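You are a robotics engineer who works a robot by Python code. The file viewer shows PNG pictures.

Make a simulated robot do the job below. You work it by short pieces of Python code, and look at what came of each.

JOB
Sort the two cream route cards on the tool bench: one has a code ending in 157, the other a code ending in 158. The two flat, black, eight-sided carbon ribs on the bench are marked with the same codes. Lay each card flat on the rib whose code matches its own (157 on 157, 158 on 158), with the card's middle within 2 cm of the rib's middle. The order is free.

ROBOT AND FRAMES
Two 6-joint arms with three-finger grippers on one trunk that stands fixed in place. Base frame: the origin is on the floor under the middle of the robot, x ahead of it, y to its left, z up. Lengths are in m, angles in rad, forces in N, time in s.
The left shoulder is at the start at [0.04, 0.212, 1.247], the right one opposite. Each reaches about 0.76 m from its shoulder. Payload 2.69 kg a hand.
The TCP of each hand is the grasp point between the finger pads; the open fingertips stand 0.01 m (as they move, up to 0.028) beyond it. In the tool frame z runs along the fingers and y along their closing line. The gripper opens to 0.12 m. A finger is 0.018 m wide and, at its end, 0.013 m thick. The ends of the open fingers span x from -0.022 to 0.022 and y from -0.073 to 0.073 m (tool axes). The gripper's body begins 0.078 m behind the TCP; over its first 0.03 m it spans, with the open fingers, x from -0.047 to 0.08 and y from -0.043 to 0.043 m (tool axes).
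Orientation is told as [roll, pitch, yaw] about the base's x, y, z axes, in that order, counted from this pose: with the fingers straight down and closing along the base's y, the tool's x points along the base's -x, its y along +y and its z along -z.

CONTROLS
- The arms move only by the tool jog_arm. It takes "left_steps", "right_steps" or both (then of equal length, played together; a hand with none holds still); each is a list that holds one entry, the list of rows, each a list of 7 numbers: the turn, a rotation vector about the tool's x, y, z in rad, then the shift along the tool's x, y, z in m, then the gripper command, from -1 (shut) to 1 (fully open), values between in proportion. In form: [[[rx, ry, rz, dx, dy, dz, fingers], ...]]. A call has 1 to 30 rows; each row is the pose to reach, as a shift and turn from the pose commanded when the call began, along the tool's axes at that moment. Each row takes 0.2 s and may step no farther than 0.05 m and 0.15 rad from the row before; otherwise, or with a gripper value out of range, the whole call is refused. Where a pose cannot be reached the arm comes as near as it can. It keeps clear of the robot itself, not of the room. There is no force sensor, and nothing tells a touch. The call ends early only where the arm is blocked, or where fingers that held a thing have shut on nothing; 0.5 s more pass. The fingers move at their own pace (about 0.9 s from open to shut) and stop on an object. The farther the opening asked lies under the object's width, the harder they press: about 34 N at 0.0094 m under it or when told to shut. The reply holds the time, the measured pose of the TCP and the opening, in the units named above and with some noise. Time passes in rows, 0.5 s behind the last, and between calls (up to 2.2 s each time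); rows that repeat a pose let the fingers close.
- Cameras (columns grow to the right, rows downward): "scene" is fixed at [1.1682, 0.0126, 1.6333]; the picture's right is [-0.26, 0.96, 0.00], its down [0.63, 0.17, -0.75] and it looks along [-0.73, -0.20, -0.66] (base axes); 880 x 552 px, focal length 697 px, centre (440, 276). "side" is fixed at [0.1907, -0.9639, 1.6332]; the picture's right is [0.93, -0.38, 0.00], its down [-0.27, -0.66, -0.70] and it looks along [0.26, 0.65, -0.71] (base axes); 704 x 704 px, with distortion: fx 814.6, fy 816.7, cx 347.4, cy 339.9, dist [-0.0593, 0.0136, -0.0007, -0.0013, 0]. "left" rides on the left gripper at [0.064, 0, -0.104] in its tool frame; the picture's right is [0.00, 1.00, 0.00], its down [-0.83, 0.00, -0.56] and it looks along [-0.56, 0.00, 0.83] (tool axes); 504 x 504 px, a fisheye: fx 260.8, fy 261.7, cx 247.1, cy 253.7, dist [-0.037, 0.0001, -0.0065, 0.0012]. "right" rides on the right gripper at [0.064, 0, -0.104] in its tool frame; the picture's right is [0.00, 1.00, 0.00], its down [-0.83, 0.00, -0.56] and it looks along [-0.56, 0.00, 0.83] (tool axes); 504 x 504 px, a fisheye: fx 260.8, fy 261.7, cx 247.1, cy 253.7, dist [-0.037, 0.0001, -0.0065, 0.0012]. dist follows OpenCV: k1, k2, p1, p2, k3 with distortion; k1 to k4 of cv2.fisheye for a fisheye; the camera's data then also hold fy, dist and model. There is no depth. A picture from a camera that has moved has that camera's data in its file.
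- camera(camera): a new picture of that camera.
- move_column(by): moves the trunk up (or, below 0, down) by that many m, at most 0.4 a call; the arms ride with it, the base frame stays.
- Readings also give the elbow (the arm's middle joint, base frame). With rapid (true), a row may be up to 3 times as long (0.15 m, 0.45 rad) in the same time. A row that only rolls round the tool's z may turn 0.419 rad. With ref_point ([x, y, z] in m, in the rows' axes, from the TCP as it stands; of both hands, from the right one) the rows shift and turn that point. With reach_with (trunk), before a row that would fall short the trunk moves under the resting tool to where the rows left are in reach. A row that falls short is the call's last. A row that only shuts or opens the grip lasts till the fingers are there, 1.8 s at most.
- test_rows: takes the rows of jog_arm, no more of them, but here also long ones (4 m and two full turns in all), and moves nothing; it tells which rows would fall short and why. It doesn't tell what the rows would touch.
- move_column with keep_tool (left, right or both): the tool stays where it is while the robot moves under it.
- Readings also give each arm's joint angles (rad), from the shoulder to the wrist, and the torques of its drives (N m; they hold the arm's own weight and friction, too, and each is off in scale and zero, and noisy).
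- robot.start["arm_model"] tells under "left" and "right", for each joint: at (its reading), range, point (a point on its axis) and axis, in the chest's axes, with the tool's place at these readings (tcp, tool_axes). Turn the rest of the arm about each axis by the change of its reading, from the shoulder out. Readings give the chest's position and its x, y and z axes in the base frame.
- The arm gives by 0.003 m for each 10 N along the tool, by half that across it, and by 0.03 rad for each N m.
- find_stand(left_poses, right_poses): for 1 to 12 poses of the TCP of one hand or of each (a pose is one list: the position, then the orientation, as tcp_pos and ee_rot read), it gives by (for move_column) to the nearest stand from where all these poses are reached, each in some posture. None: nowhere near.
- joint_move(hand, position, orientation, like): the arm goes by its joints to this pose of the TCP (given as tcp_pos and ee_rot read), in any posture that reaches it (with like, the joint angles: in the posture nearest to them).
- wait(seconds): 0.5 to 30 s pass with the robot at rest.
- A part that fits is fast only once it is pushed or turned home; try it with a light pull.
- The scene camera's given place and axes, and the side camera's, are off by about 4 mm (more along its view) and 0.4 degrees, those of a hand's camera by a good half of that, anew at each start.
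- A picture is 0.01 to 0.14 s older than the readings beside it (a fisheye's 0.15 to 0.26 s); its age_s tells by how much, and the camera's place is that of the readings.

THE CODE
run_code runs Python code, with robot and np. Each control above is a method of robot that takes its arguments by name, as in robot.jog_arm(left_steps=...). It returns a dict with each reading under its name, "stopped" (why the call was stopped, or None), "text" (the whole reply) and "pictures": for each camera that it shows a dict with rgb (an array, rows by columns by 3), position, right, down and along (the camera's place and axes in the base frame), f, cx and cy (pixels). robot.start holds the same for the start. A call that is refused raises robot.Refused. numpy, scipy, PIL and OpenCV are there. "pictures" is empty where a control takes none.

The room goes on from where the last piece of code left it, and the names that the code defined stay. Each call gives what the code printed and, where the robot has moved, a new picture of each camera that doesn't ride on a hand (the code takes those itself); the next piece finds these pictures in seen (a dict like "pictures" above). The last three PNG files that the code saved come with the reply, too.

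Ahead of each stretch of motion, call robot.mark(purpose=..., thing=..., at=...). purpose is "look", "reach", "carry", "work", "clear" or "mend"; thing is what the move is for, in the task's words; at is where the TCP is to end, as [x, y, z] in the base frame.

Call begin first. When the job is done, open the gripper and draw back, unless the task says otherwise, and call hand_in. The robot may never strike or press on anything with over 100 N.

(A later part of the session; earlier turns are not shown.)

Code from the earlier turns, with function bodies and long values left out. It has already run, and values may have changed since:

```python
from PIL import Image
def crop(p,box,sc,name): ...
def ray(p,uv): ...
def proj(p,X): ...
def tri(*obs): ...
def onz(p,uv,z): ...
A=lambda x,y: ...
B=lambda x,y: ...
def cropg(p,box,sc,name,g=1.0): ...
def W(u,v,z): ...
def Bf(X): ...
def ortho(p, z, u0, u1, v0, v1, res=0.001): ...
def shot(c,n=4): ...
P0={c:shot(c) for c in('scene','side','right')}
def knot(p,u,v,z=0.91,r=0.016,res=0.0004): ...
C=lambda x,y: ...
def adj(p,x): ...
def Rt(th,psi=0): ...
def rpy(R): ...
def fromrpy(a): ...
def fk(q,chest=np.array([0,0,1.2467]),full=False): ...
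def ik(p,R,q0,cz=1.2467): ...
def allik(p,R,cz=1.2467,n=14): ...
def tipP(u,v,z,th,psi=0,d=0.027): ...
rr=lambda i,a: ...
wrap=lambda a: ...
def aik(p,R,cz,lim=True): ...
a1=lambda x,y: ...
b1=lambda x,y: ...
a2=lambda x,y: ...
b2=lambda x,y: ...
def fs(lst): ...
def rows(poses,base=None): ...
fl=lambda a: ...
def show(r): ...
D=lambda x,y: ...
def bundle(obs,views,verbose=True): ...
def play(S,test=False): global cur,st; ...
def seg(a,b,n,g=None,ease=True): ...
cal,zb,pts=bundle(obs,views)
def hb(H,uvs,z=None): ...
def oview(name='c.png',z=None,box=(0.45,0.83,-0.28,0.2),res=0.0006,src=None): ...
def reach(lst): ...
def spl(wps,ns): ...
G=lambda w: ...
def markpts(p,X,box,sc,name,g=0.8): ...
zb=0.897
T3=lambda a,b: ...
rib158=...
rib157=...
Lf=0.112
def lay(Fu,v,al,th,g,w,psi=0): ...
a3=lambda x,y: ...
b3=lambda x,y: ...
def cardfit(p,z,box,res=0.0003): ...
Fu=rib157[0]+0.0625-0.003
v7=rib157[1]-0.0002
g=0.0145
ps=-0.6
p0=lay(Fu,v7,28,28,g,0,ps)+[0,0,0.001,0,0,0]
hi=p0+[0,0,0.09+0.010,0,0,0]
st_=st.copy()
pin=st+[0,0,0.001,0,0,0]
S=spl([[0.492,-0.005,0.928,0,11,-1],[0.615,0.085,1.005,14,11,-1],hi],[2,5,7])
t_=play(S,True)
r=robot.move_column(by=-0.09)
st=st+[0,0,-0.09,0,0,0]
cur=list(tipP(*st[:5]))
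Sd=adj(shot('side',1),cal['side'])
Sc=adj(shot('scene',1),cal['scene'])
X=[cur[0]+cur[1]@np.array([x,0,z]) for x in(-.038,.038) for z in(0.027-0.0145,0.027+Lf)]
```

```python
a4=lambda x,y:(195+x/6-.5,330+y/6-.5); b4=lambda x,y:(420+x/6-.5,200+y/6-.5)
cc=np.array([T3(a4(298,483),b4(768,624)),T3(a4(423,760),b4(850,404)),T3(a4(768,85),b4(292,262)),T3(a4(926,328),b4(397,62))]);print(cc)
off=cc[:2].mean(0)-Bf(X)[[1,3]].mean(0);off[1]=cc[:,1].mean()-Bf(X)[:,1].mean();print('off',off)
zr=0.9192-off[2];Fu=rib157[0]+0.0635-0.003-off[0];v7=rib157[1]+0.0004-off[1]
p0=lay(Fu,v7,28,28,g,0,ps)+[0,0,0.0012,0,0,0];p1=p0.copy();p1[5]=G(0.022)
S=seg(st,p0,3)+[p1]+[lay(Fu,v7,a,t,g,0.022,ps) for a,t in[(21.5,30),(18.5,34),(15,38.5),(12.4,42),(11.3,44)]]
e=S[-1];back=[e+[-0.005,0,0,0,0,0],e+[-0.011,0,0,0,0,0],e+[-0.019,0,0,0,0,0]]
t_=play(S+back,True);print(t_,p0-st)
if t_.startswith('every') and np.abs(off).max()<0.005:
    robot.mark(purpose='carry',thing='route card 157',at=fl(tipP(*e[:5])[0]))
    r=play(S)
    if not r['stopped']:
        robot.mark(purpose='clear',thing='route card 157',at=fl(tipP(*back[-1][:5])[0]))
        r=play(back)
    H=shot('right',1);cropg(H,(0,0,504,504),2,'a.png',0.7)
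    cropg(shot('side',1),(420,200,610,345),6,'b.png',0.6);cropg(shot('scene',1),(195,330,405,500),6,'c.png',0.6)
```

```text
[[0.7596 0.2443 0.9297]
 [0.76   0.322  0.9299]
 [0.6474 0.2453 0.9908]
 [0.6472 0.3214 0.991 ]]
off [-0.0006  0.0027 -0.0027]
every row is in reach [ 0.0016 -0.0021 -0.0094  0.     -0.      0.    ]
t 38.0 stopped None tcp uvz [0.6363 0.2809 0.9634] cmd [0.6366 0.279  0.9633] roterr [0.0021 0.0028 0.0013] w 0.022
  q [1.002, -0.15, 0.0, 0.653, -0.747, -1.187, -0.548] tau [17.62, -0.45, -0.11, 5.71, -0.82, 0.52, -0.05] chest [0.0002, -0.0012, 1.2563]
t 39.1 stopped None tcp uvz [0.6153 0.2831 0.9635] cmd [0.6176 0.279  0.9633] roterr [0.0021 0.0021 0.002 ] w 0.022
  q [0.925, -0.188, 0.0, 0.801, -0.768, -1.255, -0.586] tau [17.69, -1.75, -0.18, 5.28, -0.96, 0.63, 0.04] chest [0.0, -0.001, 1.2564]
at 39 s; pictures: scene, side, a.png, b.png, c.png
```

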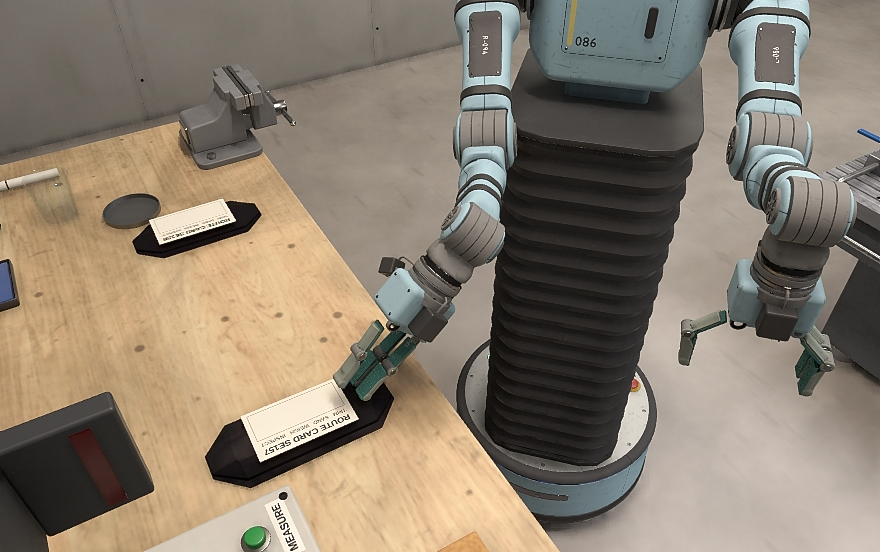

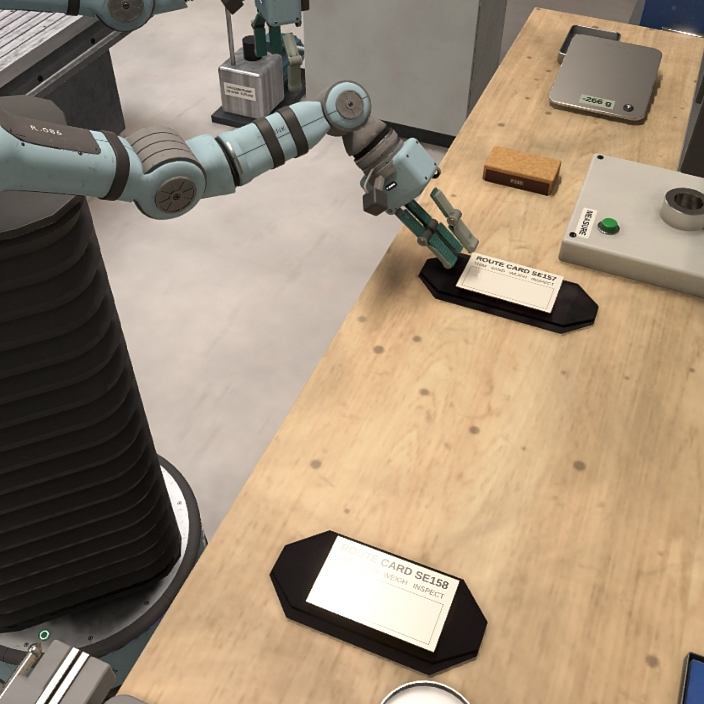

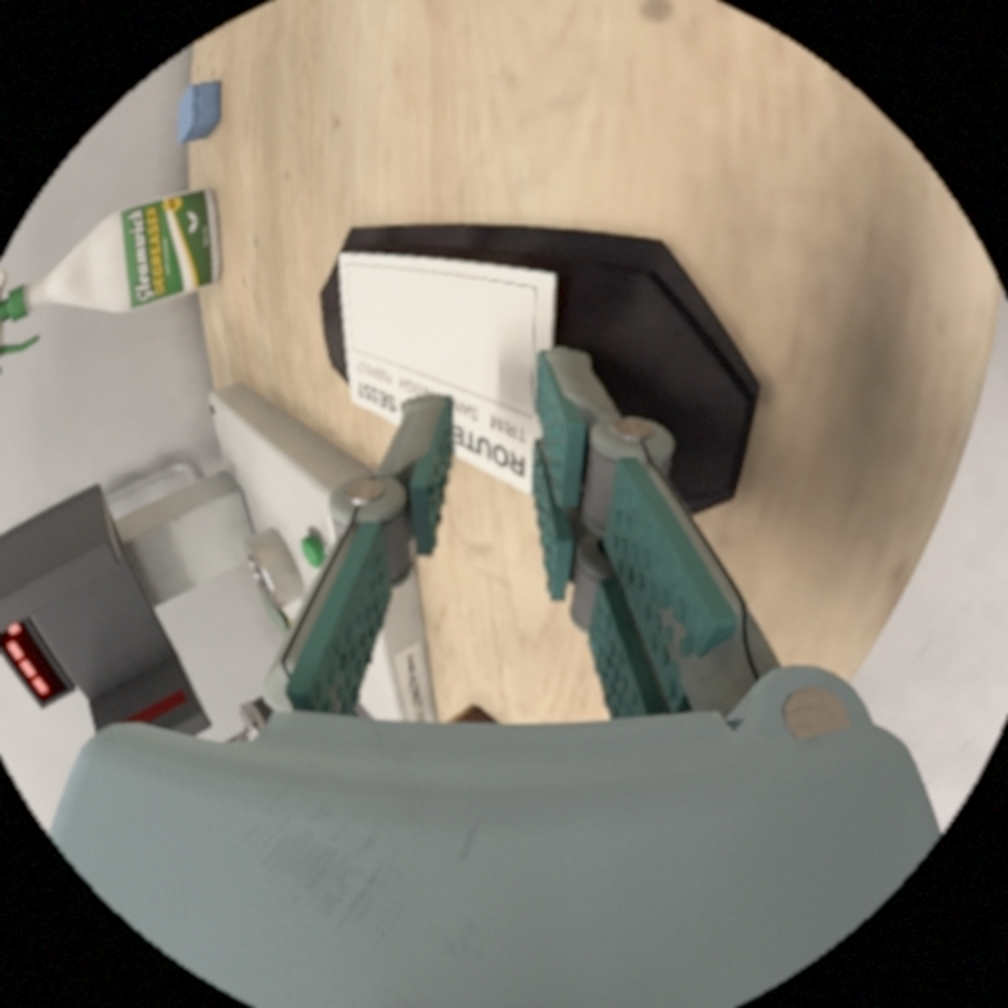

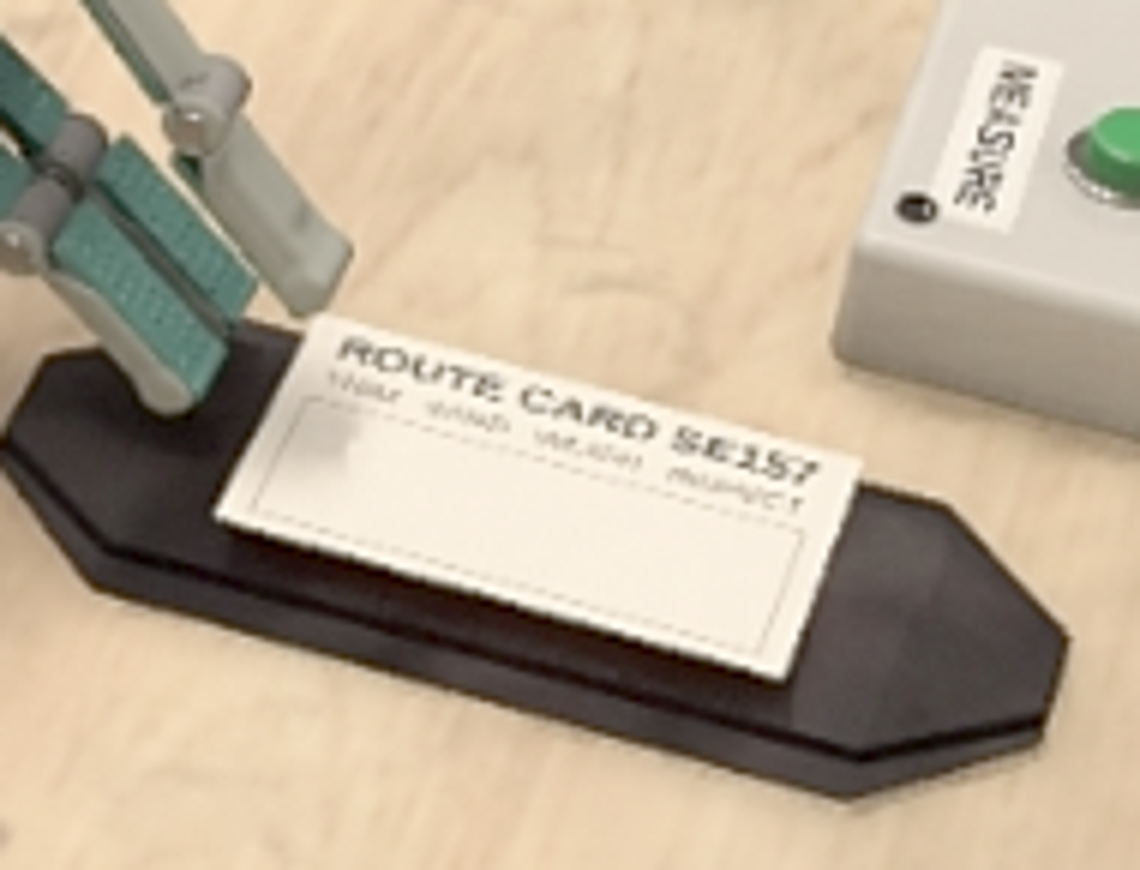

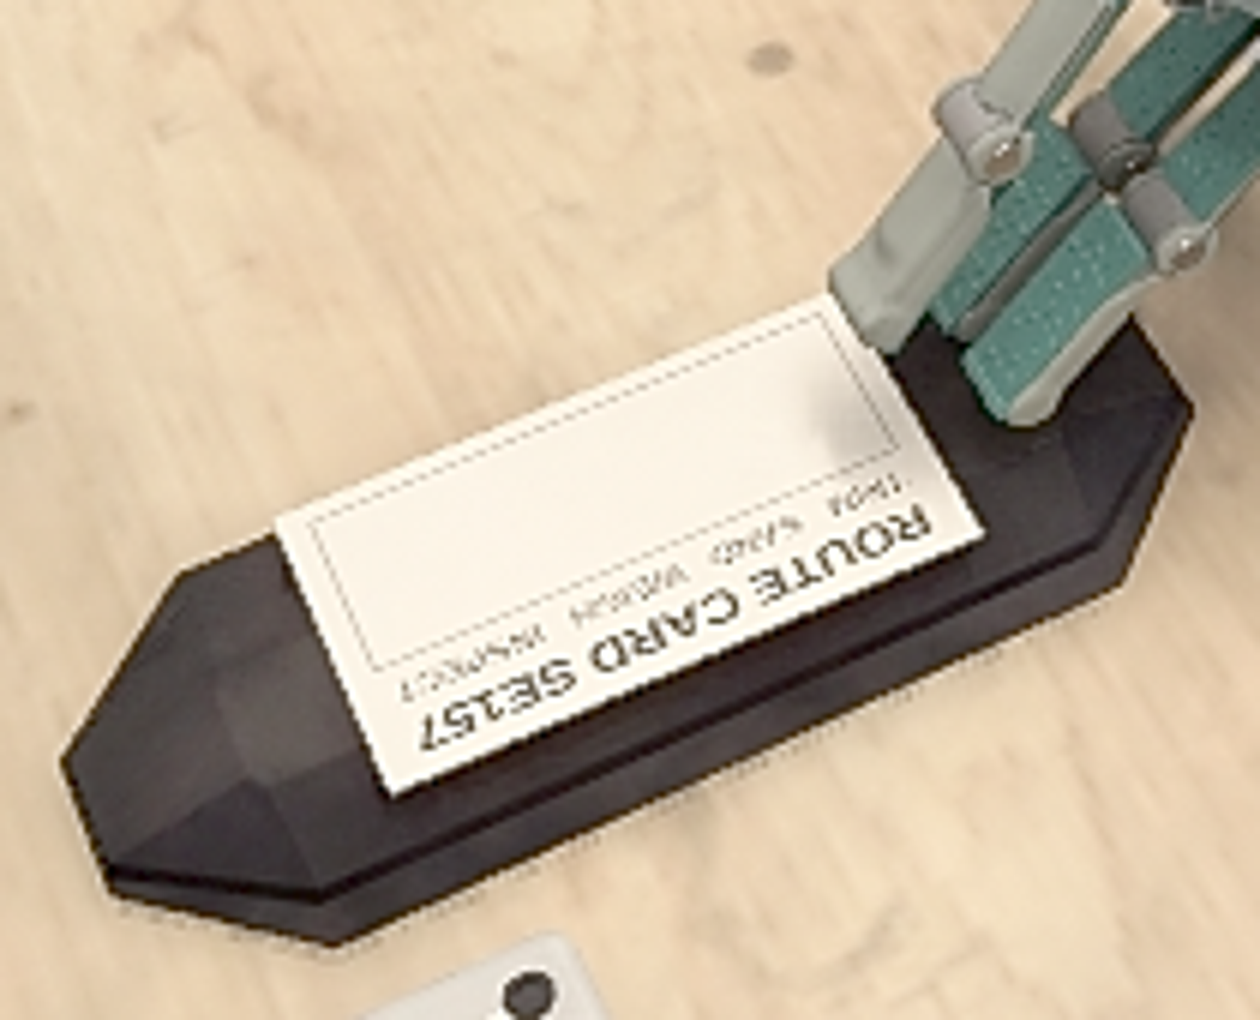

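```python
cc=np.array([T3(a4(271,519),b4(785,682)),T3(a4(391,798),b4(866,457)),T3(a4(988,532),b4(320,313)),T3(a4(830,290),b4(213,517))]);print(cc,cc.mean(0)-rib157)
S=spl([st+[-0.012,-0.006,0.025,0,0,0],[0.56,0.17,1.06,44,0,1]],[2,6])
t_=play(S,True);print(t_)
if t_.startswith('every'):
    robot.mark(purpose='clear',thing='route card 157',at=fl(tipP(*S[-1][:5])[0]))
    r=play(S)
F={c:shot(c,1) for c in('scene','side')}
for c in F:
    p=adj(F[c],cal[c]);print(c,cardfit(p,0.9185,(0.6,0.8,-0.26,-0.14))[:2]-rib158[:2],cardfit(p,0.9185,(0.6,0.8,0.22,0.34))[:2]-rib157[:2])
Image.fromarray(np.vstack([ortho(adj(x['side'],cal['side']),zb,0.5,0.9,-0.4,0.55) for x in(P0,F)])).save('c.png')
```

```text
[[0.7663 0.2408 0.9182]
 [0.7669 0.319  0.9189]
 [0.6387 0.3195 0.9187]
 [0.6391 0.2422 0.9187]] [ 0.0019 -0.0008  0.0137]
every row is in reach
t 41.2 stopped None tcp uvz [0.5399 0.1727 1.0786] cmd [0.5406 0.17   1.0788] roterr [ 0.0011 -0.0082 -0.0024] w 0.12
  q [0.654, -0.264, 0.0, 1.902, -0.824, -1.815, -1.218] tau [13.48, -2.15, -0.15, 3.84, -0.38, 0.91, 0.0] chest [-0.0005, -0.0016, 1.256]
scene [0.0059 0.0003] [ 0.0017 -0.001 ]
side [ 0.0057 -0.    ] [ 0.0014 -0.0003]
at 41 s; pictures: scene, side, c.png
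```

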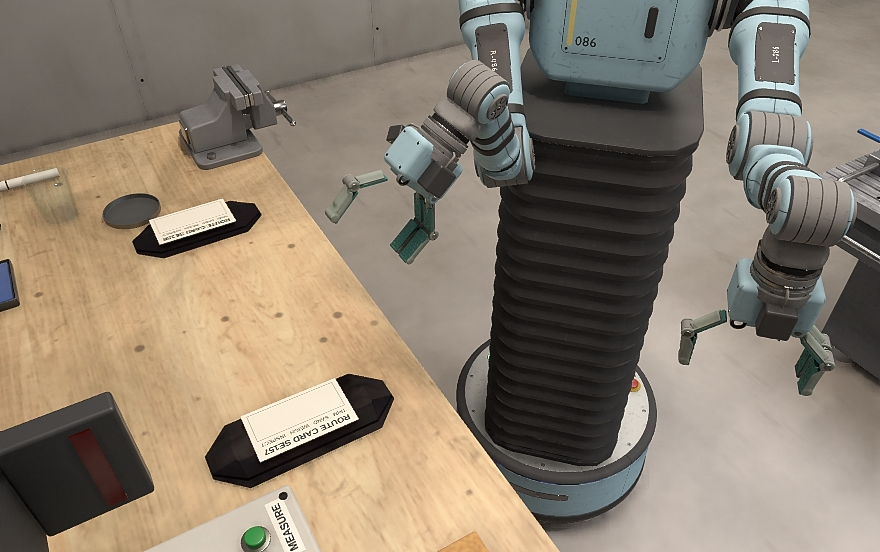

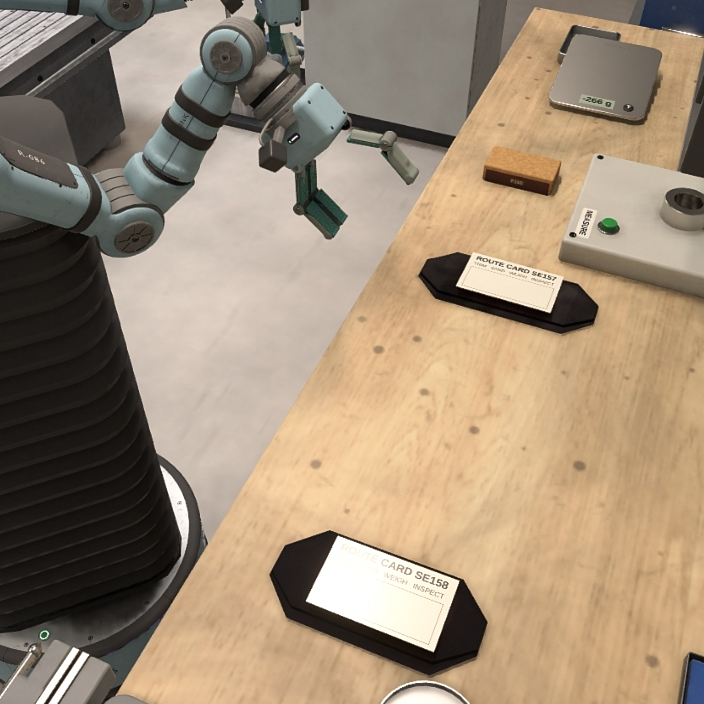

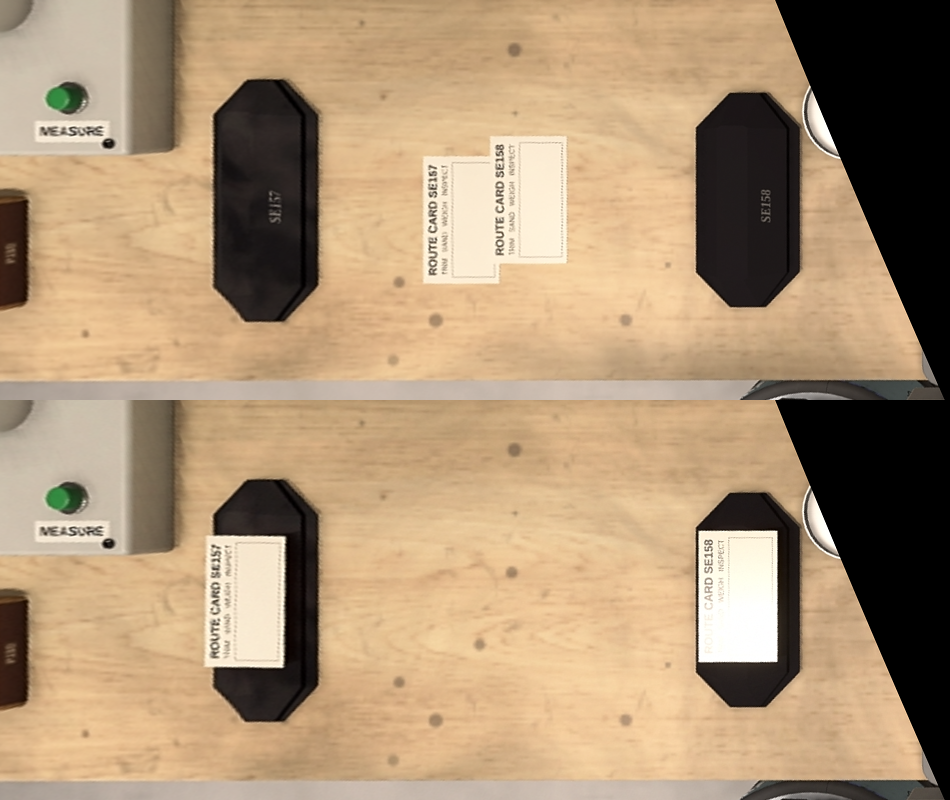

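Request:
hand_in()

```text
Handed in.
```

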